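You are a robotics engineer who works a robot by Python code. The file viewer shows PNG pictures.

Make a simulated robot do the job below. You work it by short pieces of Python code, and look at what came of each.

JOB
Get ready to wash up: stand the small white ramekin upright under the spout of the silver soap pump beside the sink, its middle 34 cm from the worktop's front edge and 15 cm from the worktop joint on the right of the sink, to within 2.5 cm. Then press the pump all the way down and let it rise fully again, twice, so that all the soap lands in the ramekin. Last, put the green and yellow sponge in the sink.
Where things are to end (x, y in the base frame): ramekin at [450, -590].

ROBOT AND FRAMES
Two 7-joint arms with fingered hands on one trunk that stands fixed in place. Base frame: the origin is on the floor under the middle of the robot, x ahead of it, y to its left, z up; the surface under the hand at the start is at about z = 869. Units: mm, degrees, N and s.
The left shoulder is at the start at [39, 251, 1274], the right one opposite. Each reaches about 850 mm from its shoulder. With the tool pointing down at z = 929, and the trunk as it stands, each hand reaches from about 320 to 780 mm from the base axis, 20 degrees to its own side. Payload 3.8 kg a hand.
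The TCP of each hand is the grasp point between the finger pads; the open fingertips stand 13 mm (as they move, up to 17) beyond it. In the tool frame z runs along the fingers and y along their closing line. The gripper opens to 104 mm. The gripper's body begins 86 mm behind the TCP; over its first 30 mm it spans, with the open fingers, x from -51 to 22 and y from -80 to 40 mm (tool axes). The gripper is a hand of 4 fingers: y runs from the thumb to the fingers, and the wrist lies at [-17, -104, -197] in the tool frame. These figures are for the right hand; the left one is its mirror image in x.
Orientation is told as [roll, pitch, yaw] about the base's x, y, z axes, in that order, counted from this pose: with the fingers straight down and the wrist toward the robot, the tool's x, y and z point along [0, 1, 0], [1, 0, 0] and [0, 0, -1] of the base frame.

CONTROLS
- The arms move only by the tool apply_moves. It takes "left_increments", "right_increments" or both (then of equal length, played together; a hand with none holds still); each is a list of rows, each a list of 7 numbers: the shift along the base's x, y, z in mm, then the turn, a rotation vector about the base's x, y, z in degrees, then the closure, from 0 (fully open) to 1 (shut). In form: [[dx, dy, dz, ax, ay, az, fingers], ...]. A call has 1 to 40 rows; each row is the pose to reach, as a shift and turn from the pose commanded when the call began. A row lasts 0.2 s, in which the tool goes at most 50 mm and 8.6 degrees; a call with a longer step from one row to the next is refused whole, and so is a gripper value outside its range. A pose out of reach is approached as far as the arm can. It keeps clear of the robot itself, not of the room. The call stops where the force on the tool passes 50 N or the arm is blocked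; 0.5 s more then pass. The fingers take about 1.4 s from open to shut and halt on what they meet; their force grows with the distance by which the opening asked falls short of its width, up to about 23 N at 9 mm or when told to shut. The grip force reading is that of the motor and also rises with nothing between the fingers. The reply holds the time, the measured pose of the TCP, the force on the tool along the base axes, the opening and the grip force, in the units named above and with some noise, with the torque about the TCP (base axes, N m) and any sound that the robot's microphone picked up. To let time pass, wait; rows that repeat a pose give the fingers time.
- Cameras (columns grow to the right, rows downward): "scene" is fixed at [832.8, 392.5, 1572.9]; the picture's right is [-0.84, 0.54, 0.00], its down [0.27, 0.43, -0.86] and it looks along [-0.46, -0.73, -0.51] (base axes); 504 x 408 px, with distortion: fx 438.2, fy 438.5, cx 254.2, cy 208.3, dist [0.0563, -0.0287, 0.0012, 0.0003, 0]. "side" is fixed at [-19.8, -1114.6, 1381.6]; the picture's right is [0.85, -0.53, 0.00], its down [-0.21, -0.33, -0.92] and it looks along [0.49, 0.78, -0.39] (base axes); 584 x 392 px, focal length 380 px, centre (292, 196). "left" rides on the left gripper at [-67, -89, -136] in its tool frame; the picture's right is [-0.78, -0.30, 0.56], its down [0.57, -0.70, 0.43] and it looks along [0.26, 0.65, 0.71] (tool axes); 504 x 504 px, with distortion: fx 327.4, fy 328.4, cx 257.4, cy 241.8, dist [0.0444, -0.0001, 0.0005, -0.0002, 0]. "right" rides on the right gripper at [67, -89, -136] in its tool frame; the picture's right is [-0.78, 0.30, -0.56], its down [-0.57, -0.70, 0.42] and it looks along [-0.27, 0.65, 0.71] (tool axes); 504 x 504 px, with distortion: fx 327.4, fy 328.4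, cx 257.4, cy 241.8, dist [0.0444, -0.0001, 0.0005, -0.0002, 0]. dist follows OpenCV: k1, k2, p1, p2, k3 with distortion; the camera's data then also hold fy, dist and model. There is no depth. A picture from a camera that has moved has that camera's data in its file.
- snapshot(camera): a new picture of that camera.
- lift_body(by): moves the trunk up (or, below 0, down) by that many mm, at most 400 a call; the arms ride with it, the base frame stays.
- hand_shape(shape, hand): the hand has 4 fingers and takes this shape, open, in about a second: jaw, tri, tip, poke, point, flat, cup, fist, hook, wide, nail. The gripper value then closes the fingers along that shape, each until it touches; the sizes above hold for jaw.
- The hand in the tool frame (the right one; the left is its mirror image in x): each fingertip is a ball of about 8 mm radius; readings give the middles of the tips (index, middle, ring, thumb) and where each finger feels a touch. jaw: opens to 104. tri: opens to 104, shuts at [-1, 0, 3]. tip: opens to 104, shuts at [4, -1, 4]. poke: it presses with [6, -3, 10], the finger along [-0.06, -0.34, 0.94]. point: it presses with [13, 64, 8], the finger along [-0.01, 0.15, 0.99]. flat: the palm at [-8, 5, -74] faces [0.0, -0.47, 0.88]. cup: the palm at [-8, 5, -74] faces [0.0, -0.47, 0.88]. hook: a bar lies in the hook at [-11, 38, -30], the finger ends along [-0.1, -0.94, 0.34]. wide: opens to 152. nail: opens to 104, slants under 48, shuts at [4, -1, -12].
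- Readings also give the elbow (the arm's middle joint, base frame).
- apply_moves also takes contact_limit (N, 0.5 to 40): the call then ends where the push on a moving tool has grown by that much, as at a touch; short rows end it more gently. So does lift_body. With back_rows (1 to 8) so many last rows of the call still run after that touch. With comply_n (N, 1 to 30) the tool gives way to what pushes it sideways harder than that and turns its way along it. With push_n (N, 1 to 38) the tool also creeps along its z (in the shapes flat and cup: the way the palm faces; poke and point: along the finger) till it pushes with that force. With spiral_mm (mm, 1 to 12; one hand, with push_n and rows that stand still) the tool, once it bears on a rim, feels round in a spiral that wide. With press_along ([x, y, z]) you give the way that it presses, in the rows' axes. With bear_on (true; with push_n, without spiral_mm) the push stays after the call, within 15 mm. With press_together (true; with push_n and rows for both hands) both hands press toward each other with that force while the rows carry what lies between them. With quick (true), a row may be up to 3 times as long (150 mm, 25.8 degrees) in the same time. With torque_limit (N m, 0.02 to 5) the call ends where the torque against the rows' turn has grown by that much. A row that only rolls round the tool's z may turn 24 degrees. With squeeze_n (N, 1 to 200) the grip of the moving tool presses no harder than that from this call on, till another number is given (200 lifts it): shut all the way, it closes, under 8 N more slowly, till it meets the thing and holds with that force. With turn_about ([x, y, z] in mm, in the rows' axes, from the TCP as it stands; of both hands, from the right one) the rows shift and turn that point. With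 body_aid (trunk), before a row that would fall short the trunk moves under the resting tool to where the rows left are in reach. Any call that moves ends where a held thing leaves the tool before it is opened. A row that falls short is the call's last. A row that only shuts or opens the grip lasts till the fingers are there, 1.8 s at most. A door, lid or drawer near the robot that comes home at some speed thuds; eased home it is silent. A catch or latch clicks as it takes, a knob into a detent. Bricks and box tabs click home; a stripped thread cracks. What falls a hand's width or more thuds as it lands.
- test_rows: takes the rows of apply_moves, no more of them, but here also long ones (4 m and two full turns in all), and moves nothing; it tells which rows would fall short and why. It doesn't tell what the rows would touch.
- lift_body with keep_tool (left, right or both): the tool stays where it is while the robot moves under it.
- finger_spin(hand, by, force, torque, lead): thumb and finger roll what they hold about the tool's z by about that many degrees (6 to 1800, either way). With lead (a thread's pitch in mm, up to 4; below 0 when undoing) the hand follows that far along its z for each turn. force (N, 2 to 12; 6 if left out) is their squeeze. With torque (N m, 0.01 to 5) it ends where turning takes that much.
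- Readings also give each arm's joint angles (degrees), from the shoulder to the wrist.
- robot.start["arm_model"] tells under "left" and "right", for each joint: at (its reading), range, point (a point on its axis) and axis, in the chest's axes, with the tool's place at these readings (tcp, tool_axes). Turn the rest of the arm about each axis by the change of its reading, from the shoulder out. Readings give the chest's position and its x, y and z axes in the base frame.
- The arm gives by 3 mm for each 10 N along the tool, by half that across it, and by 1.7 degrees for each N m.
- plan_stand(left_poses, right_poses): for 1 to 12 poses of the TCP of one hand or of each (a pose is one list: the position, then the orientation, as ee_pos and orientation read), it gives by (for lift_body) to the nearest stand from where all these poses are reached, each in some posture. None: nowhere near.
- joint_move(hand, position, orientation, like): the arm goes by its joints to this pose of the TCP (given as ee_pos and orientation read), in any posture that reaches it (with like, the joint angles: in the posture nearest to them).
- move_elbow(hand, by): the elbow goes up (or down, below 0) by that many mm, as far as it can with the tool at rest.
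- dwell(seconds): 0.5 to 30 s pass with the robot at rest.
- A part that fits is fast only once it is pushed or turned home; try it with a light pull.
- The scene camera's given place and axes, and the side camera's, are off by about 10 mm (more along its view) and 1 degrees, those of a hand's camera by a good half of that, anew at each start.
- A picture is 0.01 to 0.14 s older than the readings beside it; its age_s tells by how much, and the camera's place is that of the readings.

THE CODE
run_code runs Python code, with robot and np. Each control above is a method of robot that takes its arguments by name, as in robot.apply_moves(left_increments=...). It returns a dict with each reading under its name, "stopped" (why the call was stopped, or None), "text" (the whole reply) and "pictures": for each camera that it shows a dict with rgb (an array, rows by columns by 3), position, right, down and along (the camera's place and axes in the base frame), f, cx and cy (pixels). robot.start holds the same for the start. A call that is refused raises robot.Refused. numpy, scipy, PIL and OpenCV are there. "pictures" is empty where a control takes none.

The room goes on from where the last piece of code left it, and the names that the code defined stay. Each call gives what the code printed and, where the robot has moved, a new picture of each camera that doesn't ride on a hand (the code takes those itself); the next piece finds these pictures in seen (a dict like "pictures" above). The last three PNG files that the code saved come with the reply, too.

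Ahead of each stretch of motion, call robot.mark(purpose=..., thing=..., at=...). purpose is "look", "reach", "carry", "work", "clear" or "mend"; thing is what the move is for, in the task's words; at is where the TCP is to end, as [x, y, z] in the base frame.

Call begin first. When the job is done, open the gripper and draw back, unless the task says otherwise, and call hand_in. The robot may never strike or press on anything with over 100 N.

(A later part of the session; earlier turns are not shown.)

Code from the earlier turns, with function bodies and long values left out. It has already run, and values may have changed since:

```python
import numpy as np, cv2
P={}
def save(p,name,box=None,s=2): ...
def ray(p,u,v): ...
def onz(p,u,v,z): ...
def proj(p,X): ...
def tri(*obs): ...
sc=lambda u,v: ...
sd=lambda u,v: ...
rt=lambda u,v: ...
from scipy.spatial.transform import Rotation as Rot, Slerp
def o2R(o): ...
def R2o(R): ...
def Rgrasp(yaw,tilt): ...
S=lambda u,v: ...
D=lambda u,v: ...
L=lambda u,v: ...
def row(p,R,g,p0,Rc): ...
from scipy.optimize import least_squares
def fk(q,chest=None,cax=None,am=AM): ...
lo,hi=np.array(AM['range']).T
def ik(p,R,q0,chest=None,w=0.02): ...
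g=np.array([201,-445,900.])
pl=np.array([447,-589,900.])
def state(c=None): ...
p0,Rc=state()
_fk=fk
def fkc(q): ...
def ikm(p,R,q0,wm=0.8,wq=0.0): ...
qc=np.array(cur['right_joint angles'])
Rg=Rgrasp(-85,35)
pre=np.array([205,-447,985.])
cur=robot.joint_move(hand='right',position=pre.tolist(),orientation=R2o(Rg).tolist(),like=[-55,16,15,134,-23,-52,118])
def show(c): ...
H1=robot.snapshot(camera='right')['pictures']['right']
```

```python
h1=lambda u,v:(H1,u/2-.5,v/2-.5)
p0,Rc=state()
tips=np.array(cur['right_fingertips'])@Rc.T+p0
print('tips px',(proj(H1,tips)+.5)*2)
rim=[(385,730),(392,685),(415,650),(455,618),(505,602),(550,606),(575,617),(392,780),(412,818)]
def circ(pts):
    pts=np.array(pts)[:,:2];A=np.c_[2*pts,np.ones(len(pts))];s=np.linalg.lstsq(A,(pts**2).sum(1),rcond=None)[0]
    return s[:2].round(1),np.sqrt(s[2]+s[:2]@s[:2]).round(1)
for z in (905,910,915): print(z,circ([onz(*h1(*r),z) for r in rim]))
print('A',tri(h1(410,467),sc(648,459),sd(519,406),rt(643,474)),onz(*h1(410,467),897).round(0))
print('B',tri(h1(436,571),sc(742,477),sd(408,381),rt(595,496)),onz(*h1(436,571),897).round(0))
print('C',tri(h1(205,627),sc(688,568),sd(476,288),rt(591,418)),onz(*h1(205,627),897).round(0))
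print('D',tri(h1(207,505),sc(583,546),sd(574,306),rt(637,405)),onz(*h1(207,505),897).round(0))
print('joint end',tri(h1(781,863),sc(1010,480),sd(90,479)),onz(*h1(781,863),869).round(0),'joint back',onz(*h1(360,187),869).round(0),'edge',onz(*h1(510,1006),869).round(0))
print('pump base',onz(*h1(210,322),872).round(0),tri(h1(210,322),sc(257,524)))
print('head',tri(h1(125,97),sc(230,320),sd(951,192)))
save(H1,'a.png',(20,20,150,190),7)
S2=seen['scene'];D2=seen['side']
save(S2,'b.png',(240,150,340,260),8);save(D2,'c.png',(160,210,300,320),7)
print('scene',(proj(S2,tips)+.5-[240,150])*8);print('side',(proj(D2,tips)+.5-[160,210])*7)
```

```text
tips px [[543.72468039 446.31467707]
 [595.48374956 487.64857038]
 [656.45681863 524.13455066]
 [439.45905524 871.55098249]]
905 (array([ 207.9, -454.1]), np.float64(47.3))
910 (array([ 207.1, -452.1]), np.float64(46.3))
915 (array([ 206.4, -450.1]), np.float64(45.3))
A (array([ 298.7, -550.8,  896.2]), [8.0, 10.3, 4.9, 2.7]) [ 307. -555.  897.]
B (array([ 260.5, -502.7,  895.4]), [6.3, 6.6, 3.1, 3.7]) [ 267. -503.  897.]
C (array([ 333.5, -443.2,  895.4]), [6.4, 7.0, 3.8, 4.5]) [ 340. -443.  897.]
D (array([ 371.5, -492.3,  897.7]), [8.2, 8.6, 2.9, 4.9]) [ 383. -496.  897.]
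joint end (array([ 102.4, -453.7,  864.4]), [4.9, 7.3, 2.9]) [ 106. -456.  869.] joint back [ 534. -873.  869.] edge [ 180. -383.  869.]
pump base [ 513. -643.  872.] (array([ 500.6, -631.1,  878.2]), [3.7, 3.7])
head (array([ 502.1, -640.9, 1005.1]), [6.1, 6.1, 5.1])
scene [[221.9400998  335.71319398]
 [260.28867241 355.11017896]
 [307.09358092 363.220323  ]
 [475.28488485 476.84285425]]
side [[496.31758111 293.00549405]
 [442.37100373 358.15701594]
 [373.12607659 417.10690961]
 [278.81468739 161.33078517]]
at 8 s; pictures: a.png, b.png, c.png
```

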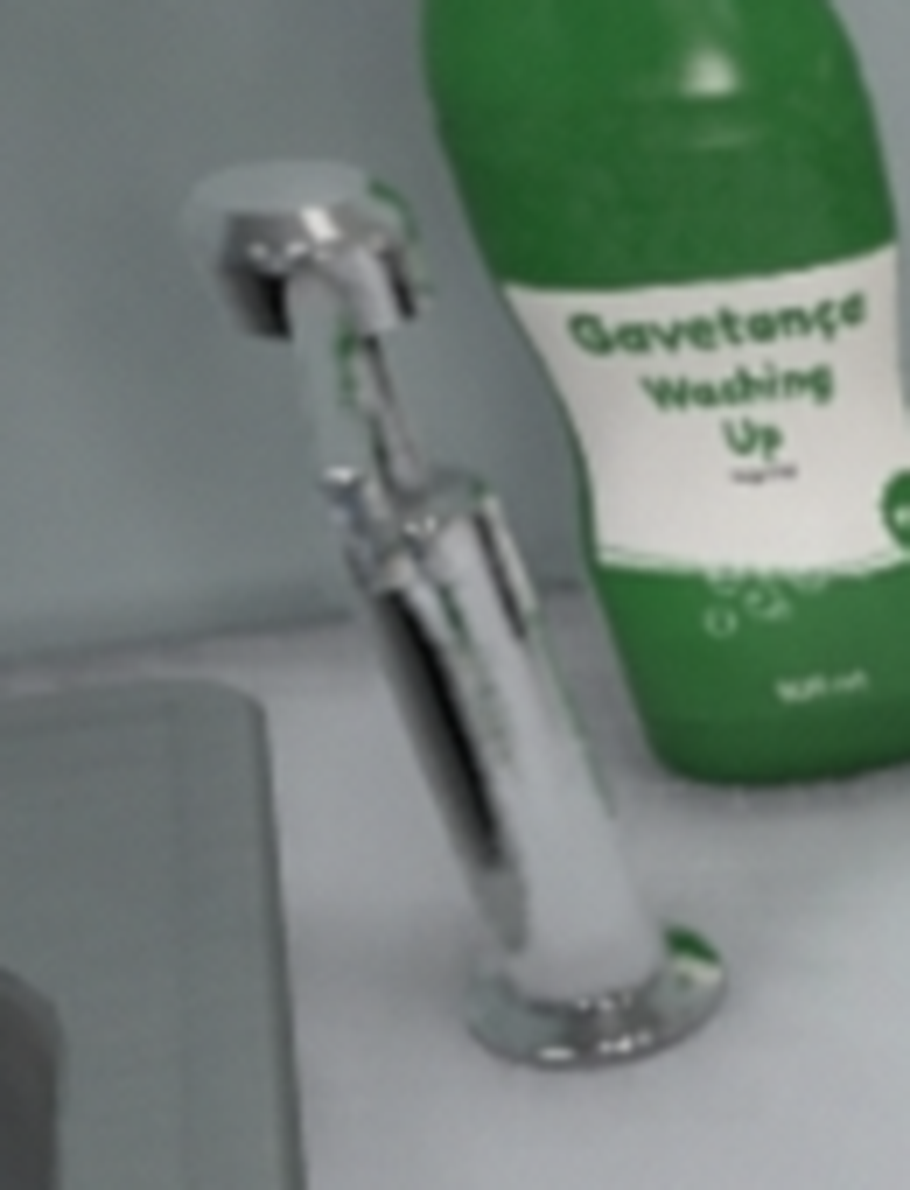

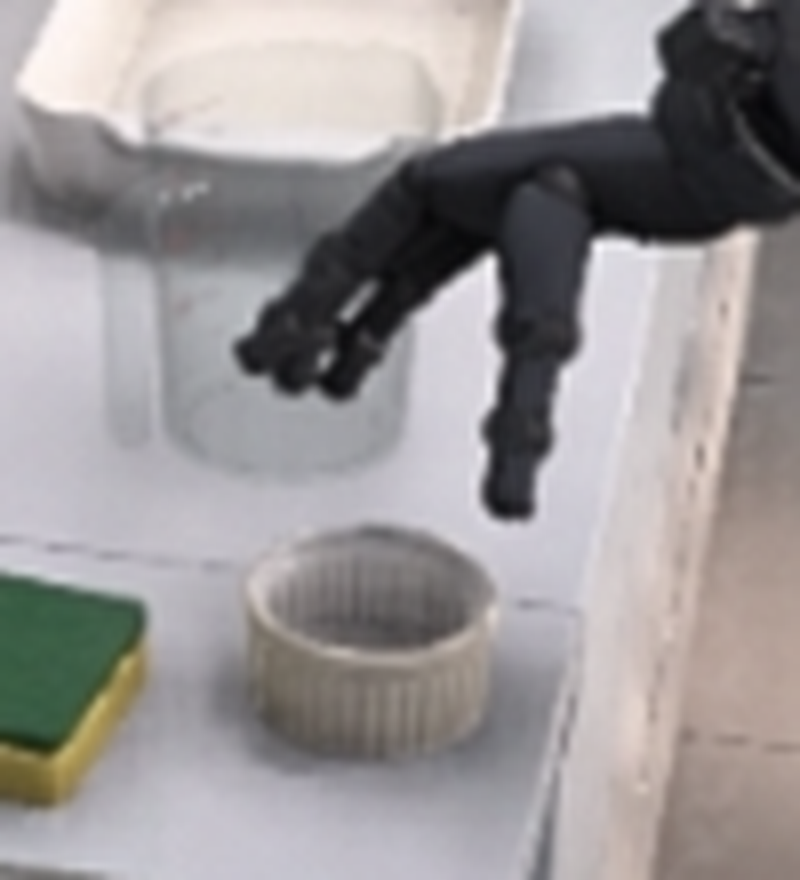

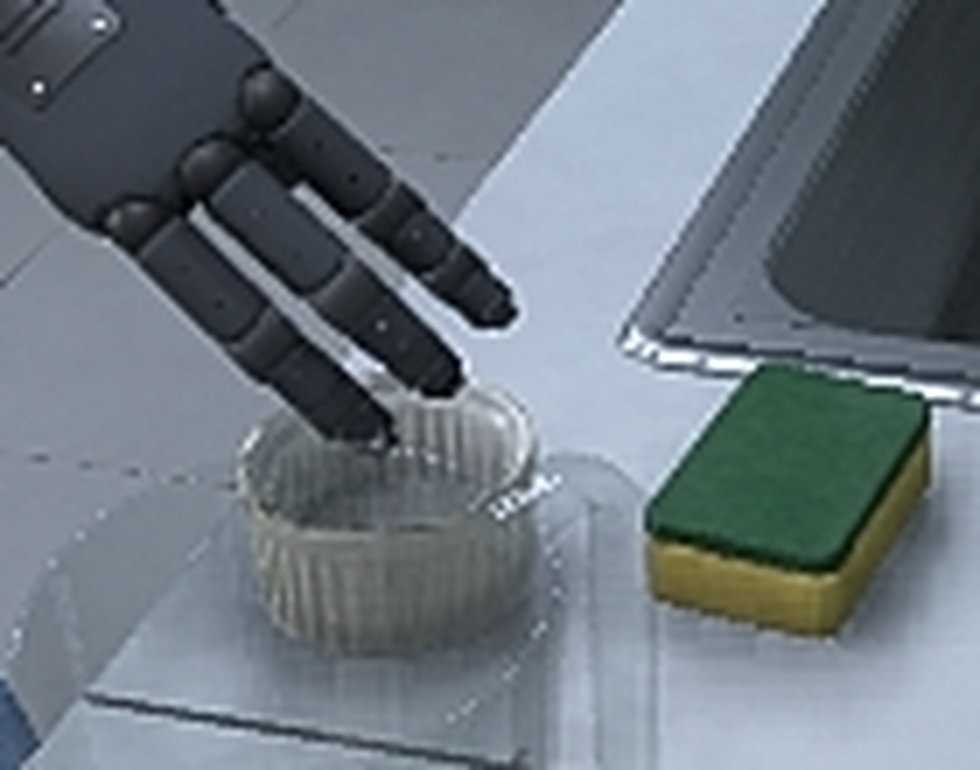

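```python
for c in ('scene','side'): P[c]['cam']=c
P['right']['cam']='right';H1['cam']='right';P['left']['cam']='left'
def corr(p,e):
    # e: 3 shift (camera axes, mm), 3 rot (camera axes, deg)
    M=np.array([p['right'],p['down'],p['along']]).T
    M2=M@Rot.from_rotvec(e[3:],degrees=True).as_matrix()
    q=dict(p);q['position']=np.array(p['position'])+M@e[:3];q['right'],q['down'],q['along']=M2.T
    return q
s2=lambda u,v:(P['scene'],240+u/8-.5,150+v/8-.5)
d2=lambda u,v:(P['side'],160+u/7-.5,210+v/7-.5)
h1z=lambda u,v:(H1,20+u/7-.5,20+v/7-.5)
known=[(tips[0],[s2(258,352),d2(492,305),h1(536,447)]),(tips[1],[s2(293,375),d2(441,372),h1(590,488)]),(tips[2],[s2(340,383),d2(372,428),h1(649,522)]),(tips[3],[s2(510,497),h1(425,878)])]
free={'A':[h1(411,466),sc(646,457),sd(521,408),rt(644,475)],
'B':[h1(437,572),sc(744,476),sd(406,382),rt(594,497)],
'C':[h1(204,628),sc(690,570),sd(475,286),rt(590,418)],
'D':[h1(206,504),sc(581,547),sd(576,305),rt(638,404)],
'jend':[h1(781,863),s2(580,612),d2(88,695)],
'head':[h1z(285,185),sc(228,316),sd(951,190)],
'pbase':[h1z(597,985),sc(257,522)],
'bend':[h1z(343,485),sc(378,345),sd(785,190)],
'ftip':[S(120,243),rt(696,176)],
'bottle':[sc(106,115),sd(1182,110)],
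'knob':[S(193,118),D(408,313)],
'drain':[S(146,371),rt(630,263)],
'ram':[s2(372,594),d2(388,455)]}
zc={'jend':(869,1.5),'pbase':(874,3)}
rimobs=[h1(*r) for r in rim]+[s2(246,594),s2(498,600),s2(372,524),s2(372,664),d2(238,460),d2(540,450),d2(385,538)]
cams=['scene','side','right'];sig={'scene':[7,7,12,.7,.7,.7],'side':[7,7,12,.7,.7,.7],'right':[3.5,3.5,6,.4,.4,.4]}
def BA():
    names=list(free)
    x0=np.r_[np.zeros(18),np.concatenate([tri(*free[n])[0] for n in names]),45.]
    def f(x):
        E={c:x[6*i:6*i+6] for i,c in enumerate(cams)};r=[E[c]/sig[c] for c in cams]
        cache={}
        def C(p):
            if id(p) not in cache: cache[id(p)]=corr(p,E[p['cam']])
            return cache[id(p)]
        for X,obs in known:
            for p,u,v in obs: r.append((proj(C(p),X)[0]-[u,v])/(3 if p['cam']=='right' else .7))
        for i,n in enumerate(names):
            X=x[18+3*i:21+3*i]
            for p,u,v in free[n]: r.append((proj(C(p),X)[0]-[u,v])/(1.5 if p['cam']=='right' else .8))
            if n in zc: r.append([(X[2]-zc[n][0])/zc[n][1]])
            if n=='ram':
                for p,u,v in rimobs: r.append([(np.linalg.norm((onz(C(p),u,v,X[2])-X)[:2])-x[-1])/(0.8 if p['cam']=='right' else 2)])
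        return np.concatenate(r)
    s=least_squares(f,x0,loss='soft_l1')
    E={c:s.x[6*i:6*i+6] for i,c in enumerate(cams)}
    X={n:s.x[18+3*i:21+3*i] for i,n in enumerate(names)}
    return E,X,s
E,X,s=BA()
for c in E: print(c,E[c].round(2))
for n in X: print(n,X[n].round(1))
print('r',s.x[-1],'rms',np.sqrt(np.mean(s.fun**2)),np.abs(s.fun).max())
cc=lambda o:(corr(o[0],E[o[0]['cam']]),o[1],o[2])
print('nozzle',tri(cc(sc(379,366)),cc(sd(785,213))),'body top',tri(cc(sc(239,380)),cc(sd(944,265))))
print('ram bottom',onz(*cc(s2(372,757)),869),onz(*cc(d2(390,652)),869))
```

```text
scene [-1.74 -3.68  2.42  0.14 -0.46 -0.28]
side [ 0.58 -3.35 -5.18  0.11  0.02 -0.3 ]
right [1.55 1.25 3.17 0.3  0.34 0.33]
A [ 302.4 -556.5  898.8]
B [ 262.7 -505.4  898.3]
C [ 336.1 -445.7  899. ]
D [ 375.7 -496.4  901.5]
jend [ 105.5 -457.7  869.3]
head [ 505.5 -646.4 1009.9]
pbase [ 505.3 -646.   874.6]
bend [ 445.8 -587.4 1000.3]
ftip [ 678.9 -364.5 1074.2]
bottle [ 527.2 -751.9 1093.5]
knob [ 268.5 -900.6 1103.5]
drain [ 672.5 -361.2  701.2]
ram [ 204.6 -452.3  914.7]
r 44.876135251879695 rms 0.38921694684902136 1.3711532955091954
nozzle (array([ 444.9, -589.9,  987.1]), [0.2, 0.2]) body top (array([ 504. , -648.6,  967.4]), [0.4, 0.4])
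ram bottom [ 224.58488619 -422.01755099  869.        ] [ 188.19602651 -484.91741919  869.        ]
at 8 s; pictures: none, as the robot has not moved
```

```python
def path(wps,g0,step=35,rstep=7,start=None,ease=True):
    # wps: list of (pos,R,grip); rows relative to the commanded pose
    global cmd
    pA,RA=cmd if start is None else start
    Ps=[np.array(pA,float)]+[np.array(w[0],float) for w in wps];Rs=[RA]+[w[1] for w in wps];Gs=[g0]+[w[2] for w in wps]
    Ls=[max(np.linalg.norm(Ps[i+1]-Ps[i])/step,np.degrees(Rot.from_matrix(Rs[i+1]@Rs[i].T).magnitude())/rstep,1e-3) for i in range(len(wps))]
    T=np.r_[0,np.cumsum(Ls)];n=max(1,int(np.ceil(T[-1]*(1.25 if ease else 1))))
    u=np.arange(1,n+1)/n
    if ease: u=u-0.25*np.sin(2*np.pi*u)/(2*np.pi)*1.0
    ts=np.clip(u*T[-1],0,T[-1]);sl=Slerp(T,Rot.from_matrix(np.array(Rs)))
    Ps=np.array(Ps)
    return [row([np.interp(t,T,Ps[:,k]) for k in range(3)],sl(t).as_matrix(),float(np.interp(t,T,Gs)),pA,RA) for t in ts]
def go(wps,g0,step=35,rstep=7,ease=True,extra=0,**kw):
    global cur,cmd
    rows=path(wps,g0,step,rstep,ease=ease);rows+= [rows[-1]]*extra
    cur=robot.apply_moves(right_increments=[[float(x) for x in r] for r in rows],**kw)
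    cmd=(np.array(wps[-1][0],float),wps[-1][1]) if not cur['stopped'] else state()
    return cur
cmd=(pre.copy(),Rg)
G=np.array([206,-452.5,902.])
for w in ([G,Rg,0],):
    print(robot.test_rows(right_increments=[row(G,Rg,0,*cmd),row(G+[0,0,55],Rg,0,*cmd),row([380,-540,950],Rgrasp(-100,35),0,*cmd),row([448,-590,902],Rgrasp(-105,35),0,*cmd)])['text'])
robot.mark(purpose='reach',thing='small white ramekin',at=G.tolist())
go([(G+[0,0,55],Rg,0),(G+[0,0,35],Rg,0)],0,step=20)
H2=robot.snapshot(camera='right')['pictures']['right'];H2['cam']='right'
print(cur['right_ee_pos'])
go([(G,Rg,0)],0,step=5,ease=False,contact_limit=5)
show(cur)
H3=robot.snapshot(camera='right')['pictures']['right'];H3['cam']='right'
save(np.hstack([H2['rgb'],H3['rgb']]),'a.png',None,1.6)
def views():
    a=robot.snapshot(camera='scene')['pictures']['scene'];b=robot.snapshot(camera='side')['pictures']['side'];a['cam']='scene';b['cam']='side';return a,b
S3,D3=views()
save(S3,'b.png',(240,170,340,260),8);save(D3,'c.png',(150,220,300,330),6)
```

```text
every row is in reach
right fingertips at the last pose, as now bent (base frame): [[444.0, -650.0, 906.0], [426.0, -646.0, 892.0], [405.0, -641.0, 882.0], [464.0, -532.0, 901.0]]
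[203.6, -453.2, 936.7]
stopped None
time 11.4
right_ee_pos [206.5, -451.9, 901.8]
right_orientation [34.8, 0.2, -84.9]
right_wrist_force [-0.5, 1.0, -0.4]
right_wrist_torque [-0.02, -0.02, -0.02]
right_gripper_width 103.6
right_grip_force 0.0
right_fingertips [[12.1, 58.7, 3.1], [-10.9, 59.3, 4.2], [-35.0, 59.2, 0.3], [-1.0, -60.3, 1.4]]
right_joint angles [-49.0, 13.5, 10.9, 116.0, -33.6, -41.5, 125.2]
right_elbow [-195.4, -330.9, 1193.2]
chest position [6.2, -1.0, 1414.0]
at 11 s; pictures: scene, side, a.png, b.png, c.png
```

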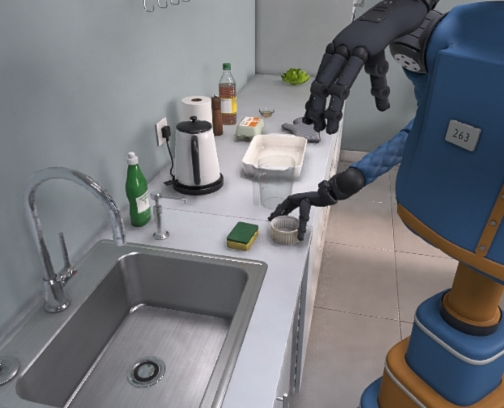

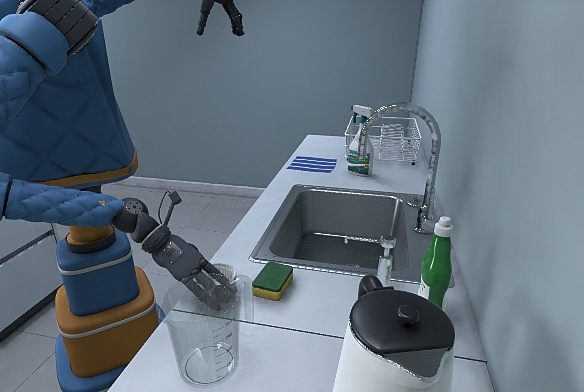

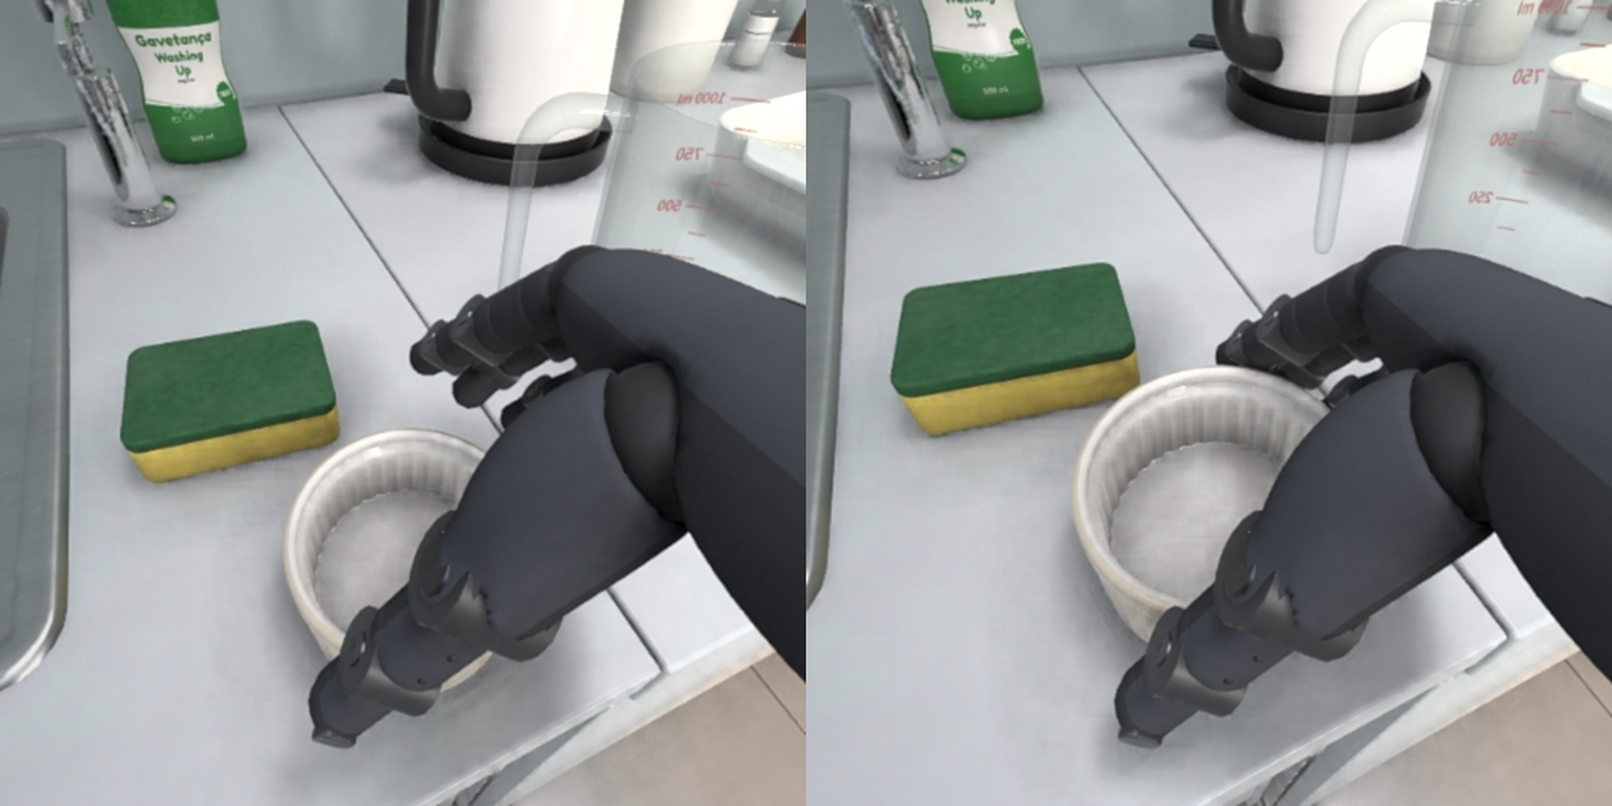

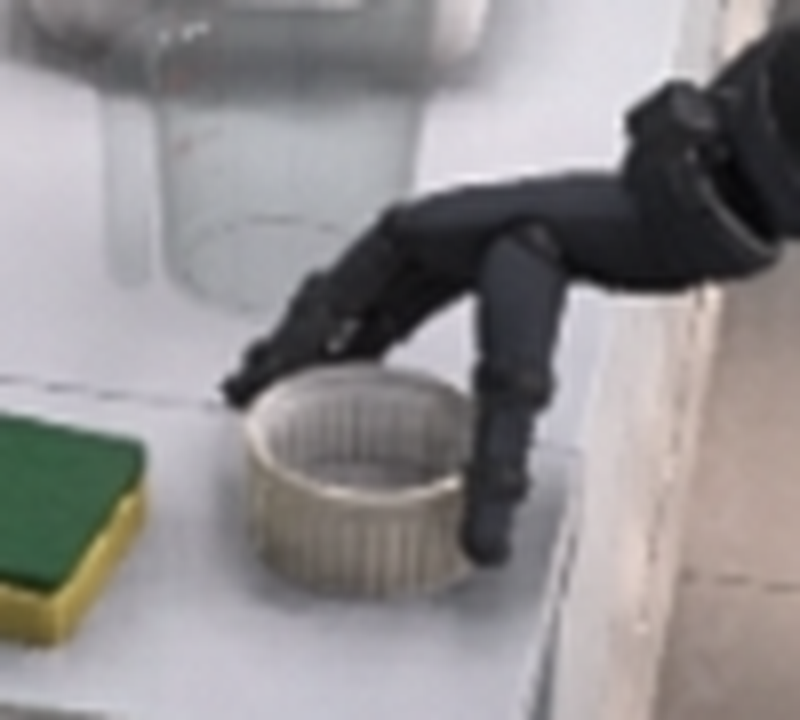

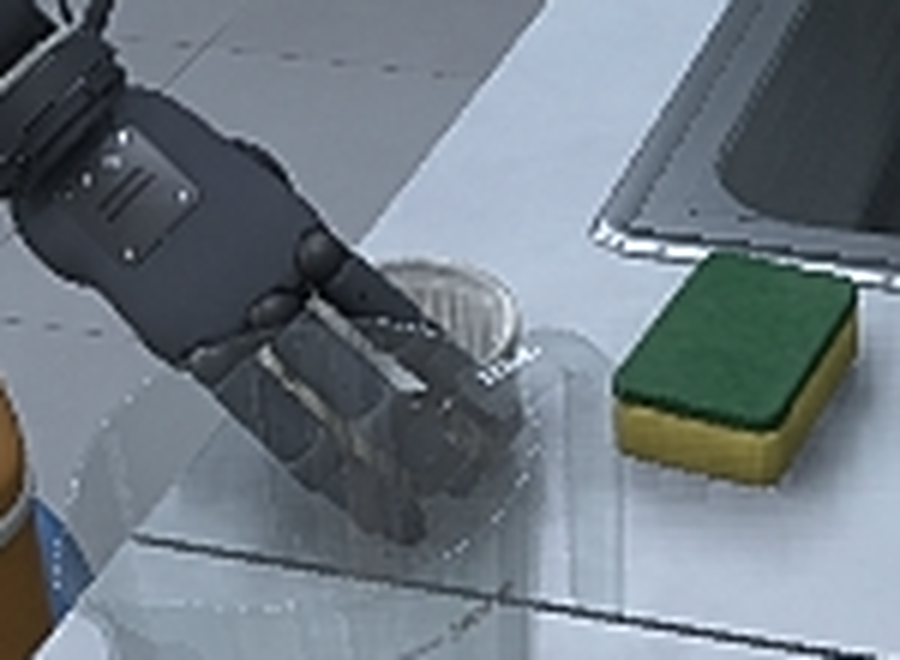

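```python
cur=robot.apply_moves(right_increments=[[0,0,0,0,0,0,0.45]],squeeze_n=12)
print(cur['text'])
H4=robot.snapshot(camera='right')['pictures']['right'];H4['cam']='right'
save(H4,'a.png',None,2)
S3,D3=views()
save(S3,'b.png',(240,170,340,260),8)
```

```text
time: 12.3
left_ee_pos: [431.5, -21.6, 1396.3]
left_orientation: [0.1, 0.1, 0.0]
left_wrist_force: [0.1, 1.0, -0.3]
left_mean force: [-0.05, 0.02, -0.01]
left_wrist_torque: [0.0, 0.0, 0.0]
left_gripper_width: 103.5
left_grip_force: 0.1
left_shape: jaw
left_fingertips: [[-11.9, 58.3, 2.8], [10.9, 59.9, 4.0], [36.2, 60.3, 0.1], [-0.1, -59.9, 1.4]]
left_joint angles: [116.0, 12.7, -84.4, 102.9, -100.3, 95.5, -90.8]
left_elbow: [313.0, 293.7, 1556.8]
right_ee_pos: [206.6, -452.0, 902.1]
right_orientation: [34.8, 0.2, -84.9]
right_wrist_force: [-0.6, 0.5, 0.7]
right_mean force: [-0.23, 0.14, -0.02]
right_wrist_torque: [0.02, -0.02, -0.02]
right_gripper_width: 85.2
right_grip_force: 11.7
right_shape: jaw
right_fingertips: [[10.8, 50.2, 4.3], [-10.6, 49.4, 3.6], [-33.0, 43.1, 0.5], [-0.1, -51.4, 2.7]]
right_touch: [[12.5, 44.1, 0.3], [-10.9, 43.8, 4.2], -, [-0.8, -42.9, -16.8]]
right_joint angles: [-49.1, 13.6, 10.9, 116.0, -33.5, -41.5, 125.2]
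right_elbow: [-195.0, -332.4, 1191.9]
right joints allow a turn about the tool's z of: [140.0, -30.0]
trunk travel left (down, up): [-565.0, 191.0]
chest position: [6.1, -0.8, 1414.0]
chest axes: [[0.9999, 0.0, -0.011], [0.0, 1.0, 0.0007], [0.011, -0.0007, 0.9999]]
at 12 s; pictures: scene, side, a.png, b.png
```

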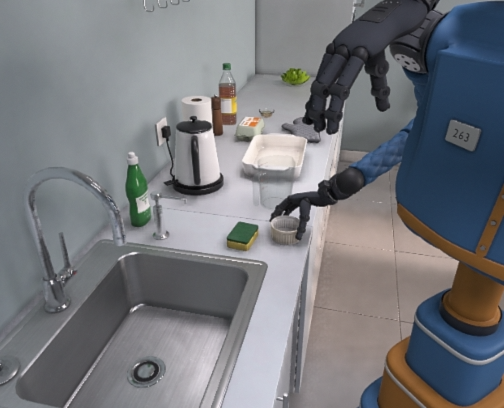

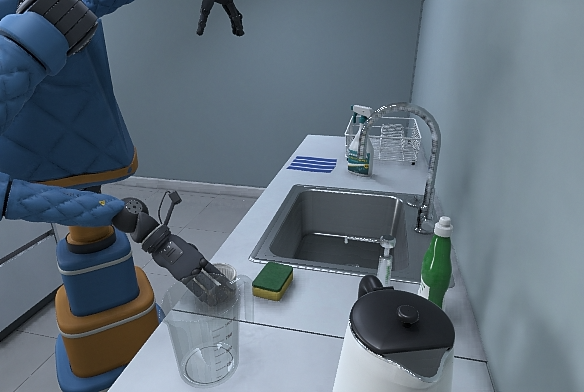

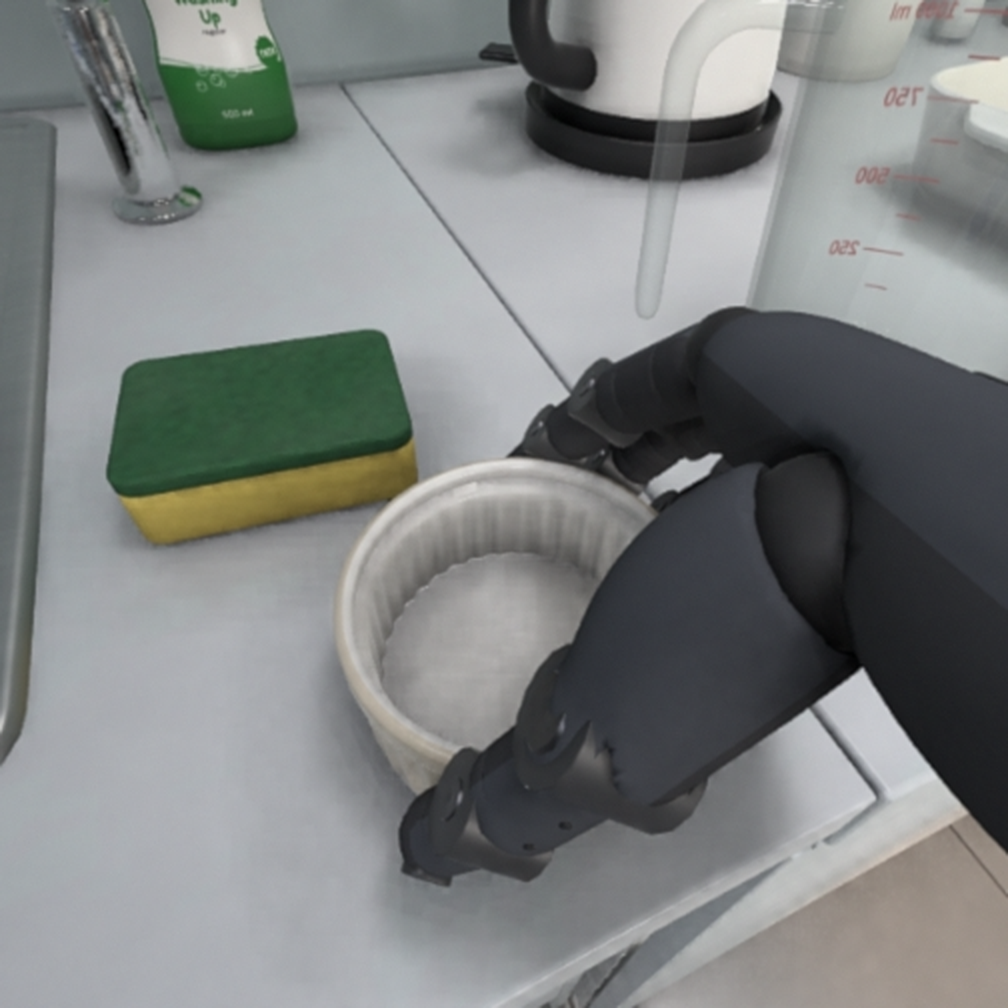

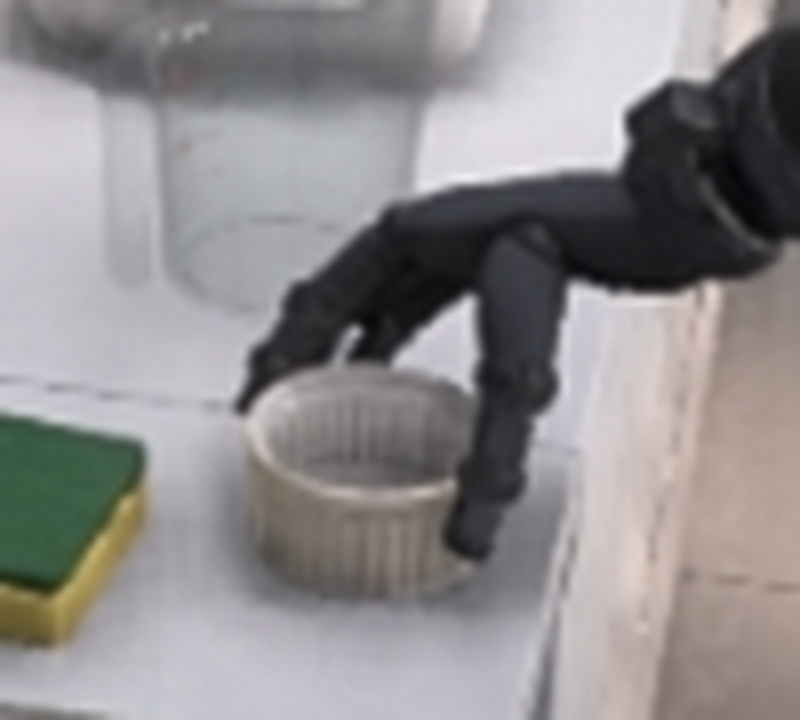

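```python
robot.mark(purpose='carry',thing='small white ramekin',at=[450,-590,902])
go([(G+[0,0,20],Rg,.45),(G+[15,-5,55],Rg,.45)],.45,step=16)
show(cur)
H5=robot.snapshot(camera='right')['pictures']['right'];H5['cam']='right'
save(H5,'a.png',None,2)
S3,D3=views()
save(S3,'b.png',(230,160,330,250),8);save(D3,'c.png',(150,200,300,310),6)
```

```text
stopped None
time 13.8
right_ee_pos [220.6, -458.0, 956.7]
right_orientation [34.8, 0.2, -84.9]
right_wrist_force [0.1, 1.0, -2.3]
right_wrist_torque [0.02, -0.01, -0.01]
right_gripper_width 82.1
right_grip_force 12.0
right_fingertips [[10.8, 50.2, 4.3], [-10.6, 49.4, 3.6], [-33.0, 43.1, 0.5], [0.0, -49.5, 3.2]]
right_joint angles [-51.5, 18.4, 12.8, 126.8, -25.4, -50.6, 120.8]
right_elbow [-196.6, -358.0, 1205.6]
chest position [5.6, -1.1, 1414.9]
right_touch [[11.8, 44.7, 0.2], [-11.2, 44.3, 4.3], None, [-0.8, -42.6, -16.4]]
at 14 s; pictures: scene, side, a.png, b.png, c.png
```

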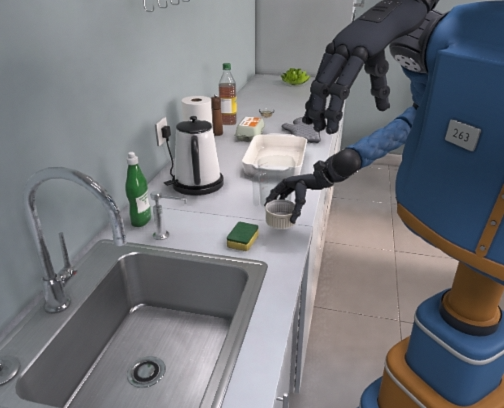

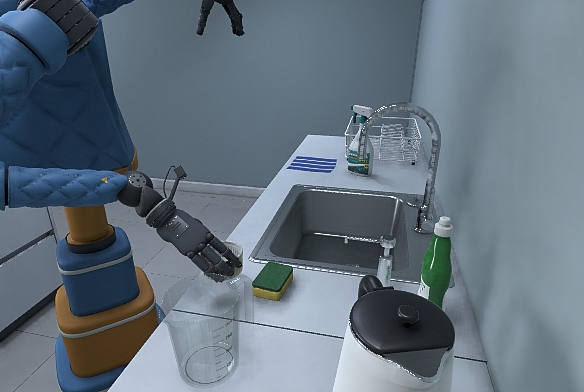

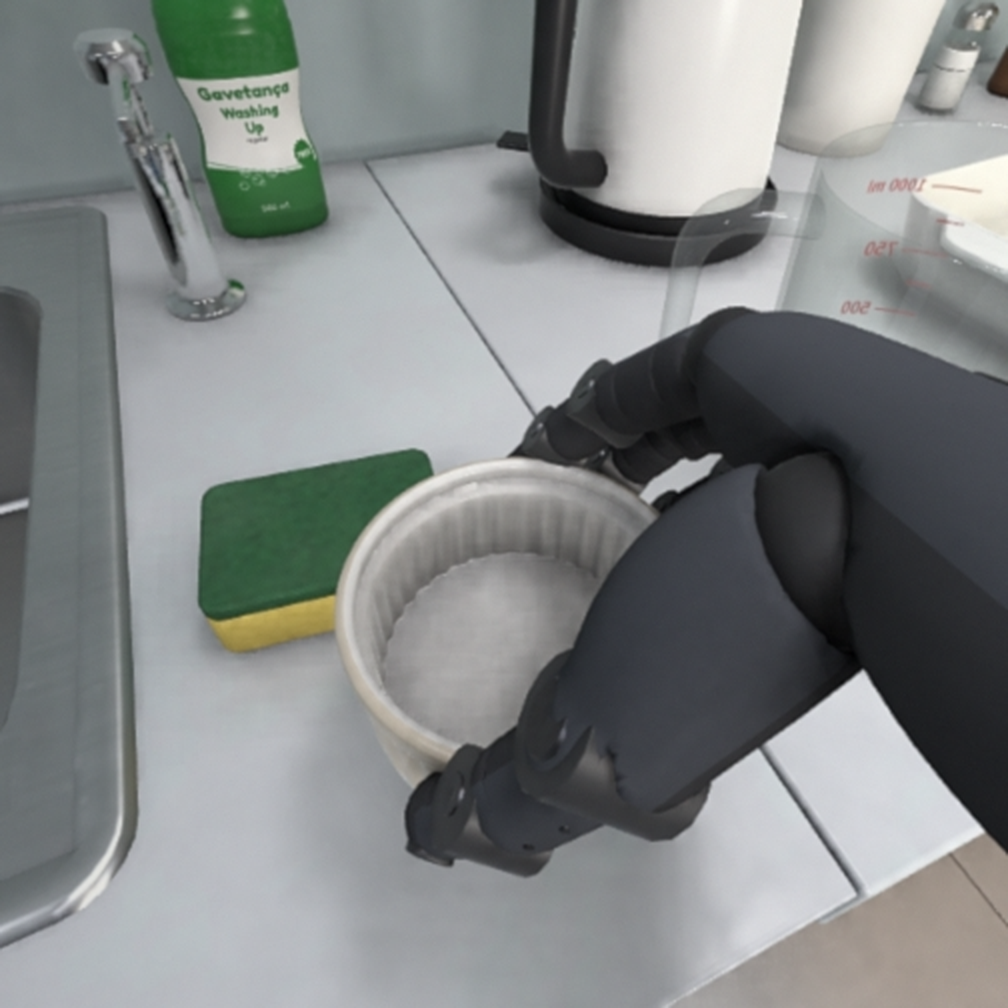

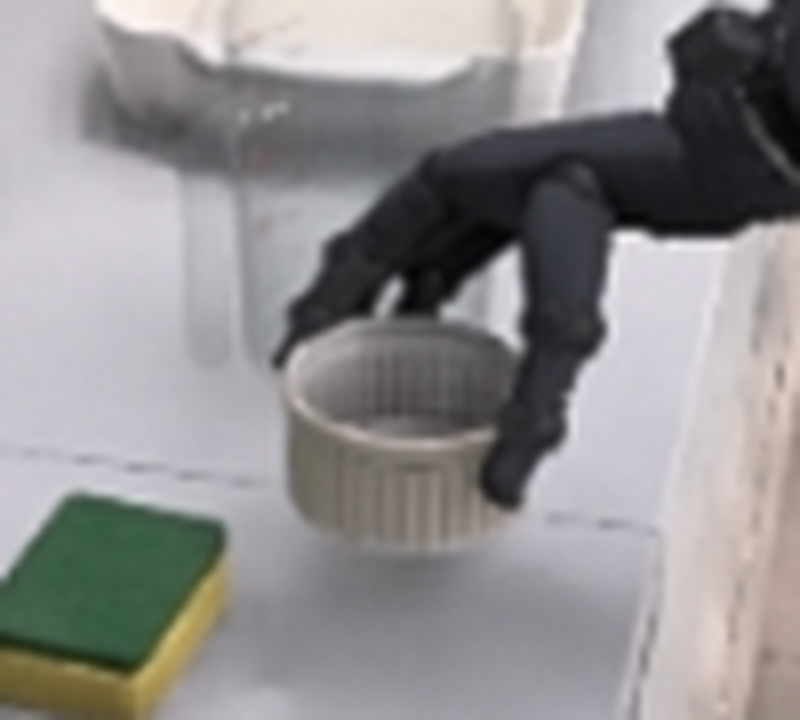

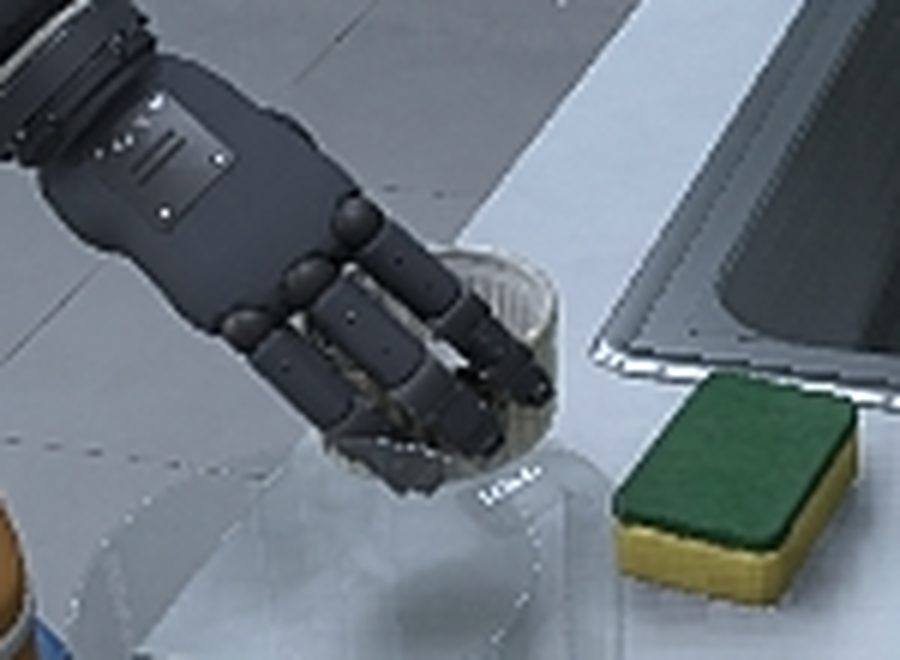

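```python
Rp=Rgrasp(-105,35);PL=np.array([450,-590.5,902.])
wps=[([365,-530,952],Rgrasp(-99,35),.45),([420,-568,928],Rgrasp(-104,35),.45),(PL+[0,0,9],Rp,.45)]
print(robot.test_rows(right_increments=path(wps,.45,step=24))['text'])
go(wps,.45,step=24,extra=1)
show(cur)
H6=robot.snapshot(camera='right')['pictures']['right'];H6['cam']='right'
save(H6,'a.png',None,2)
S3,D3=views()
save(S3,'b.png',(130,160,270,260),7);save(D3,'c.png',(270,190,450,330),5)
```

```text
every row is in reach
right fingertips at the last pose, as now bent (base frame): [[448.0, -642.0, 914.0], [431.0, -637.0, 901.0], [413.0, -626.0, 892.0], [464.0, -544.0, 909.0]]
stopped None
time 17.4
right_ee_pos [448.0, -590.8, 909.9]
right_orientation [34.9, -0.1, -104.9]
right_wrist_force [0.2, 0.3, -2.1]
right_wrist_torque [-0.02, 0.0, 0.0]
right_gripper_width 82.1
right_grip_force 11.8
right_fingertips [[10.8, 50.2, 4.3], [-10.6, 49.4, 3.6], [-33.0, 43.1, 0.5], [0.0, -49.5, 3.2]]
right_joint angles [3.2, 23.8, 7.5, 76.9, -22.7, -60.1, 120.2]
right_elbow [66.1, -385.6, 1123.5]
chest position [6.4, -1.8, 1414.7]
right_touch [[11.5, 45.5, -0.2], [-11.3, 44.3, 4.0], None, [-0.9, -42.3, -16.7]]
at 17 s; pictures: scene, side, a.png, b.png, c.png
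```

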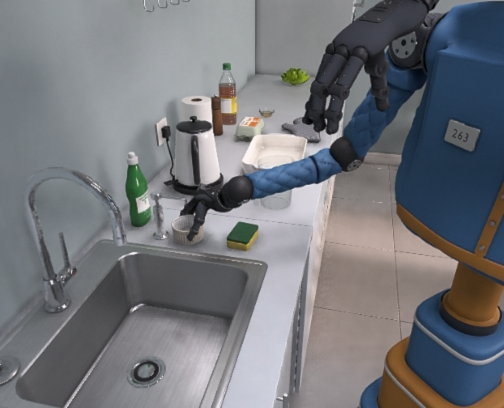

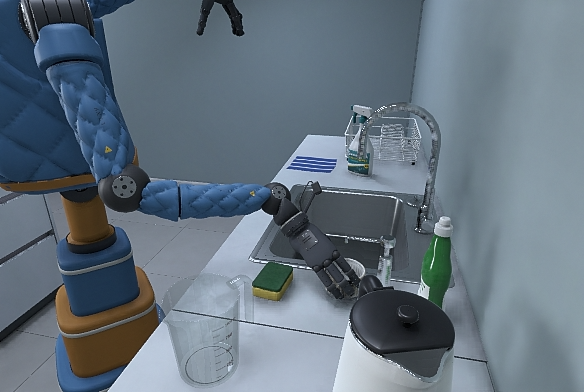

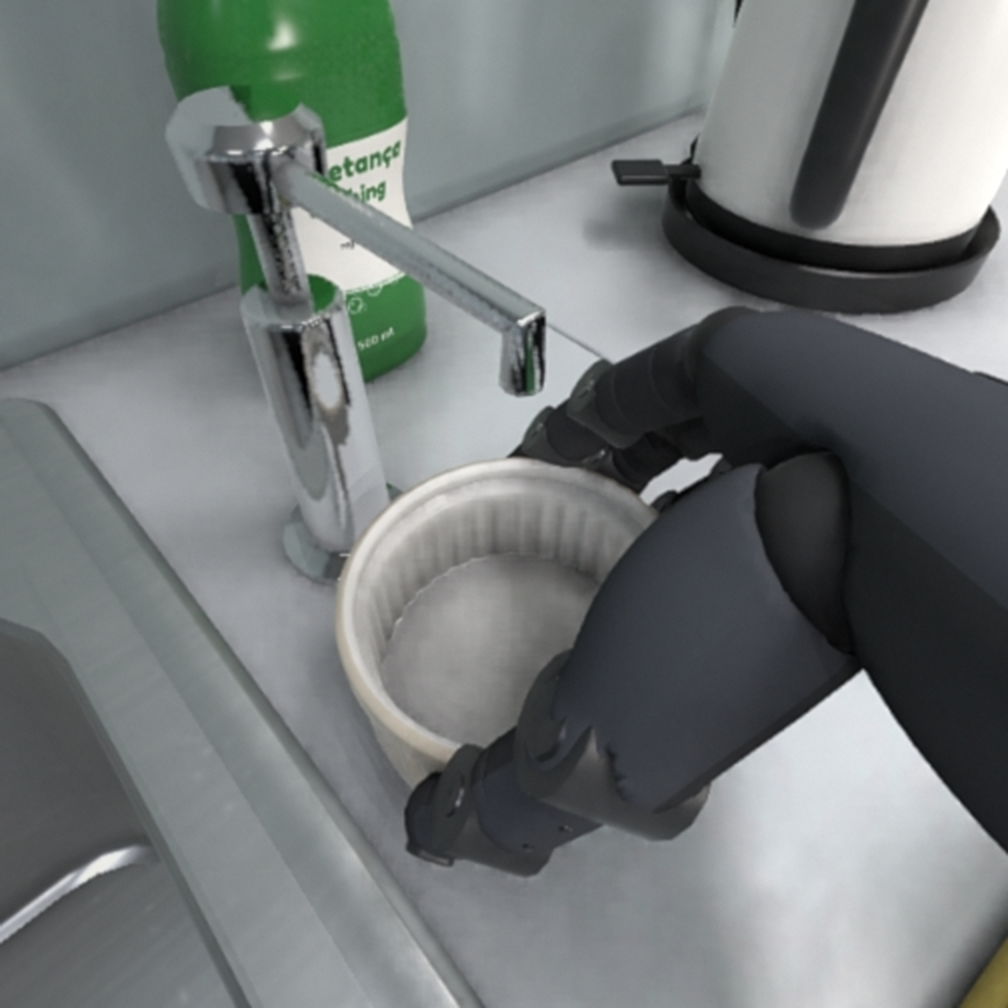

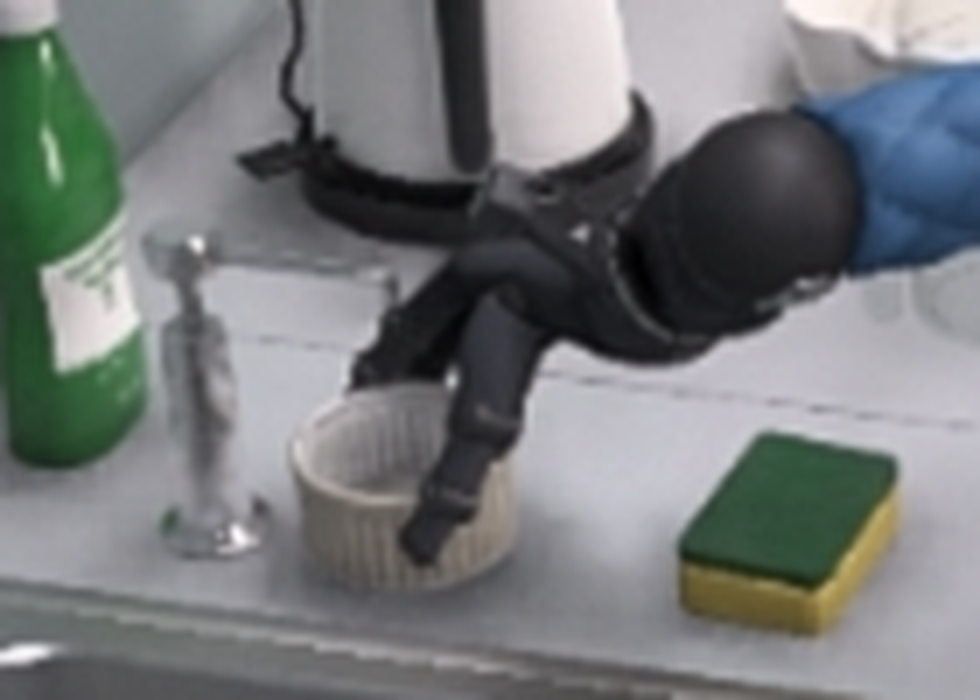

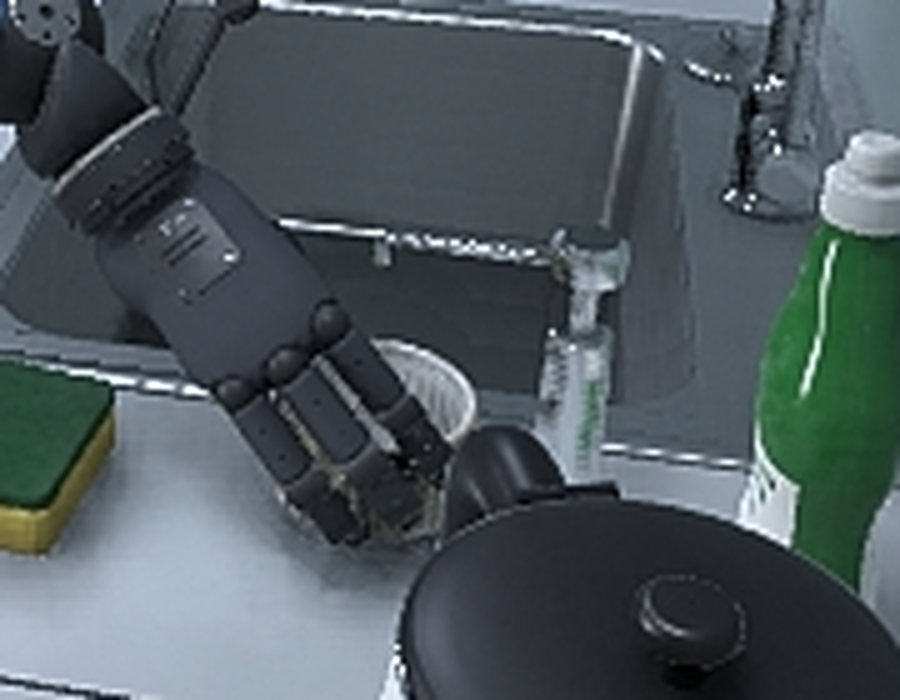

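```python
h6=lambda u,v:(H6,u/2-.5,v/2-.5)
h5=lambda u,v:(H5,u/2-.5,v/2-.5)
free['head']+= [h6(243,106),h5(109,38)]
free['bend']+= [h6(524,318)]
free['pbase']+= [h6(345,530),h5(206,296)]
free['noz']=[h6(523,385),sc(379,366),sd(785,213)]
free['btop']=[h6(293,299),sc(239,380),sd(944,265),h5(150,142)]
E,X,s=BA()
for c in E: print(c,E[c].round(2))
for n in X: print(n,X[n].round(1))
print('rms',np.sqrt(np.mean(s.fun**2)),np.abs(s.fun).max())
rim6=[(336,620),(345,570),(380,514),(440,471),(510,457),(580,468),(640,497),(352,688),(385,728)]
print(circ([onz(*cc(h6(*r)),909.9+12.6) for r in rim6]))
print('head edges',onz(*cc(h6(165,137)),1005),onz(*cc(h6(325,128)),1005))
print('head lower',[ (z,proj(corr(H6,E['right']),[X['head'][0],X['head'][1],z]).round(0)*2) for z in (1010,1000,990,980,968)])
```

```text
scene [-1.29 -3.88 -4.47  0.12 -0.51 -0.3 ]
side [ 1.41 -4.21 -9.96  0.09  0.04 -0.23]
right [1.72 1.96 1.96 0.48 0.38 0.4 ]
A [ 302.9 -557.   898.3]
B [ 263.  -505.6  897.7]
C [ 336.8 -445.7  898.4]
D [ 376.6 -496.8  901.1]
jend [ 104.9 -457.5  869.1]
head [ 506. -648. 1010.]
pbase [ 508.9 -648.3  873.8]
bend [ 447.2 -589.1 1001.1]
ftip [ 681.3 -364.1 1074.3]
bottle [ 529.1 -753.9 1093.9]
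knob [ 269.  -903.1 1103.9]
drain [ 675.2 -360.   699.9]
ram [ 204.4 -452.2  914.3]
noz [ 447.1 -590.7  987.1]
btop [ 506.5 -649.1  965.9]
rms 0.4397137878616371 1.4570184831053368
(array([ 446.1, -593.5]), np.float64(44.9))
head edges [ 521.53112747 -643.87527961 1005.        ] [ 491.18938783 -652.52282659 1005.        ]
head lower [(1010, array([[240., 104.]])), (1000, array([[254., 158.]])), (990, array([[268., 206.]])), (980, array([[280., 248.]])), (968, array([[292., 294.]]))]
at 17 s; pictures: none, as the robot has not moved
```

```python
go([(PL+[0.5,2,4],Rp,.45),(PL+[0.5,2,-3],Rp,.45)],.45,step=2.5,ease=False,contact_limit=2.5)
show(cur)
```

```text
stopped stopped in row 5 (right hand): the force on the tool changed by as much as was asked; the commanded pose now lies on the row's line, as far along as the tool got
time 19.1
right_ee_pos [449.2, -589.3, 902.2]
right_orientation [34.9, -0.1, -104.9]
right_wrist_force [-0.8, -0.5, -0.6]
right_wrist_torque [-0.06, -0.01, -0.02]
right_gripper_width 81.1
right_grip_force 12.2
right_fingertips [[11.3, 48.5, 4.2], [-10.6, 49.7, 4.2], [-33.0, 43.1, 0.5], [0.0, -49.5, 3.2]]
right_joint angles [3.9, 23.1, 7.2, 75.1, -24.0, -59.0, 121.1]
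right_elbow [70.9, -380.8, 1123.1]
chest position [6.6, -1.8, 1414.7]
right_touch [[10.4, 43.4, -0.3], [-10.7, 43.8, 3.1], None, [-1.1, -42.7, -17.3]]
at 19 s; pictures: scene, side
```

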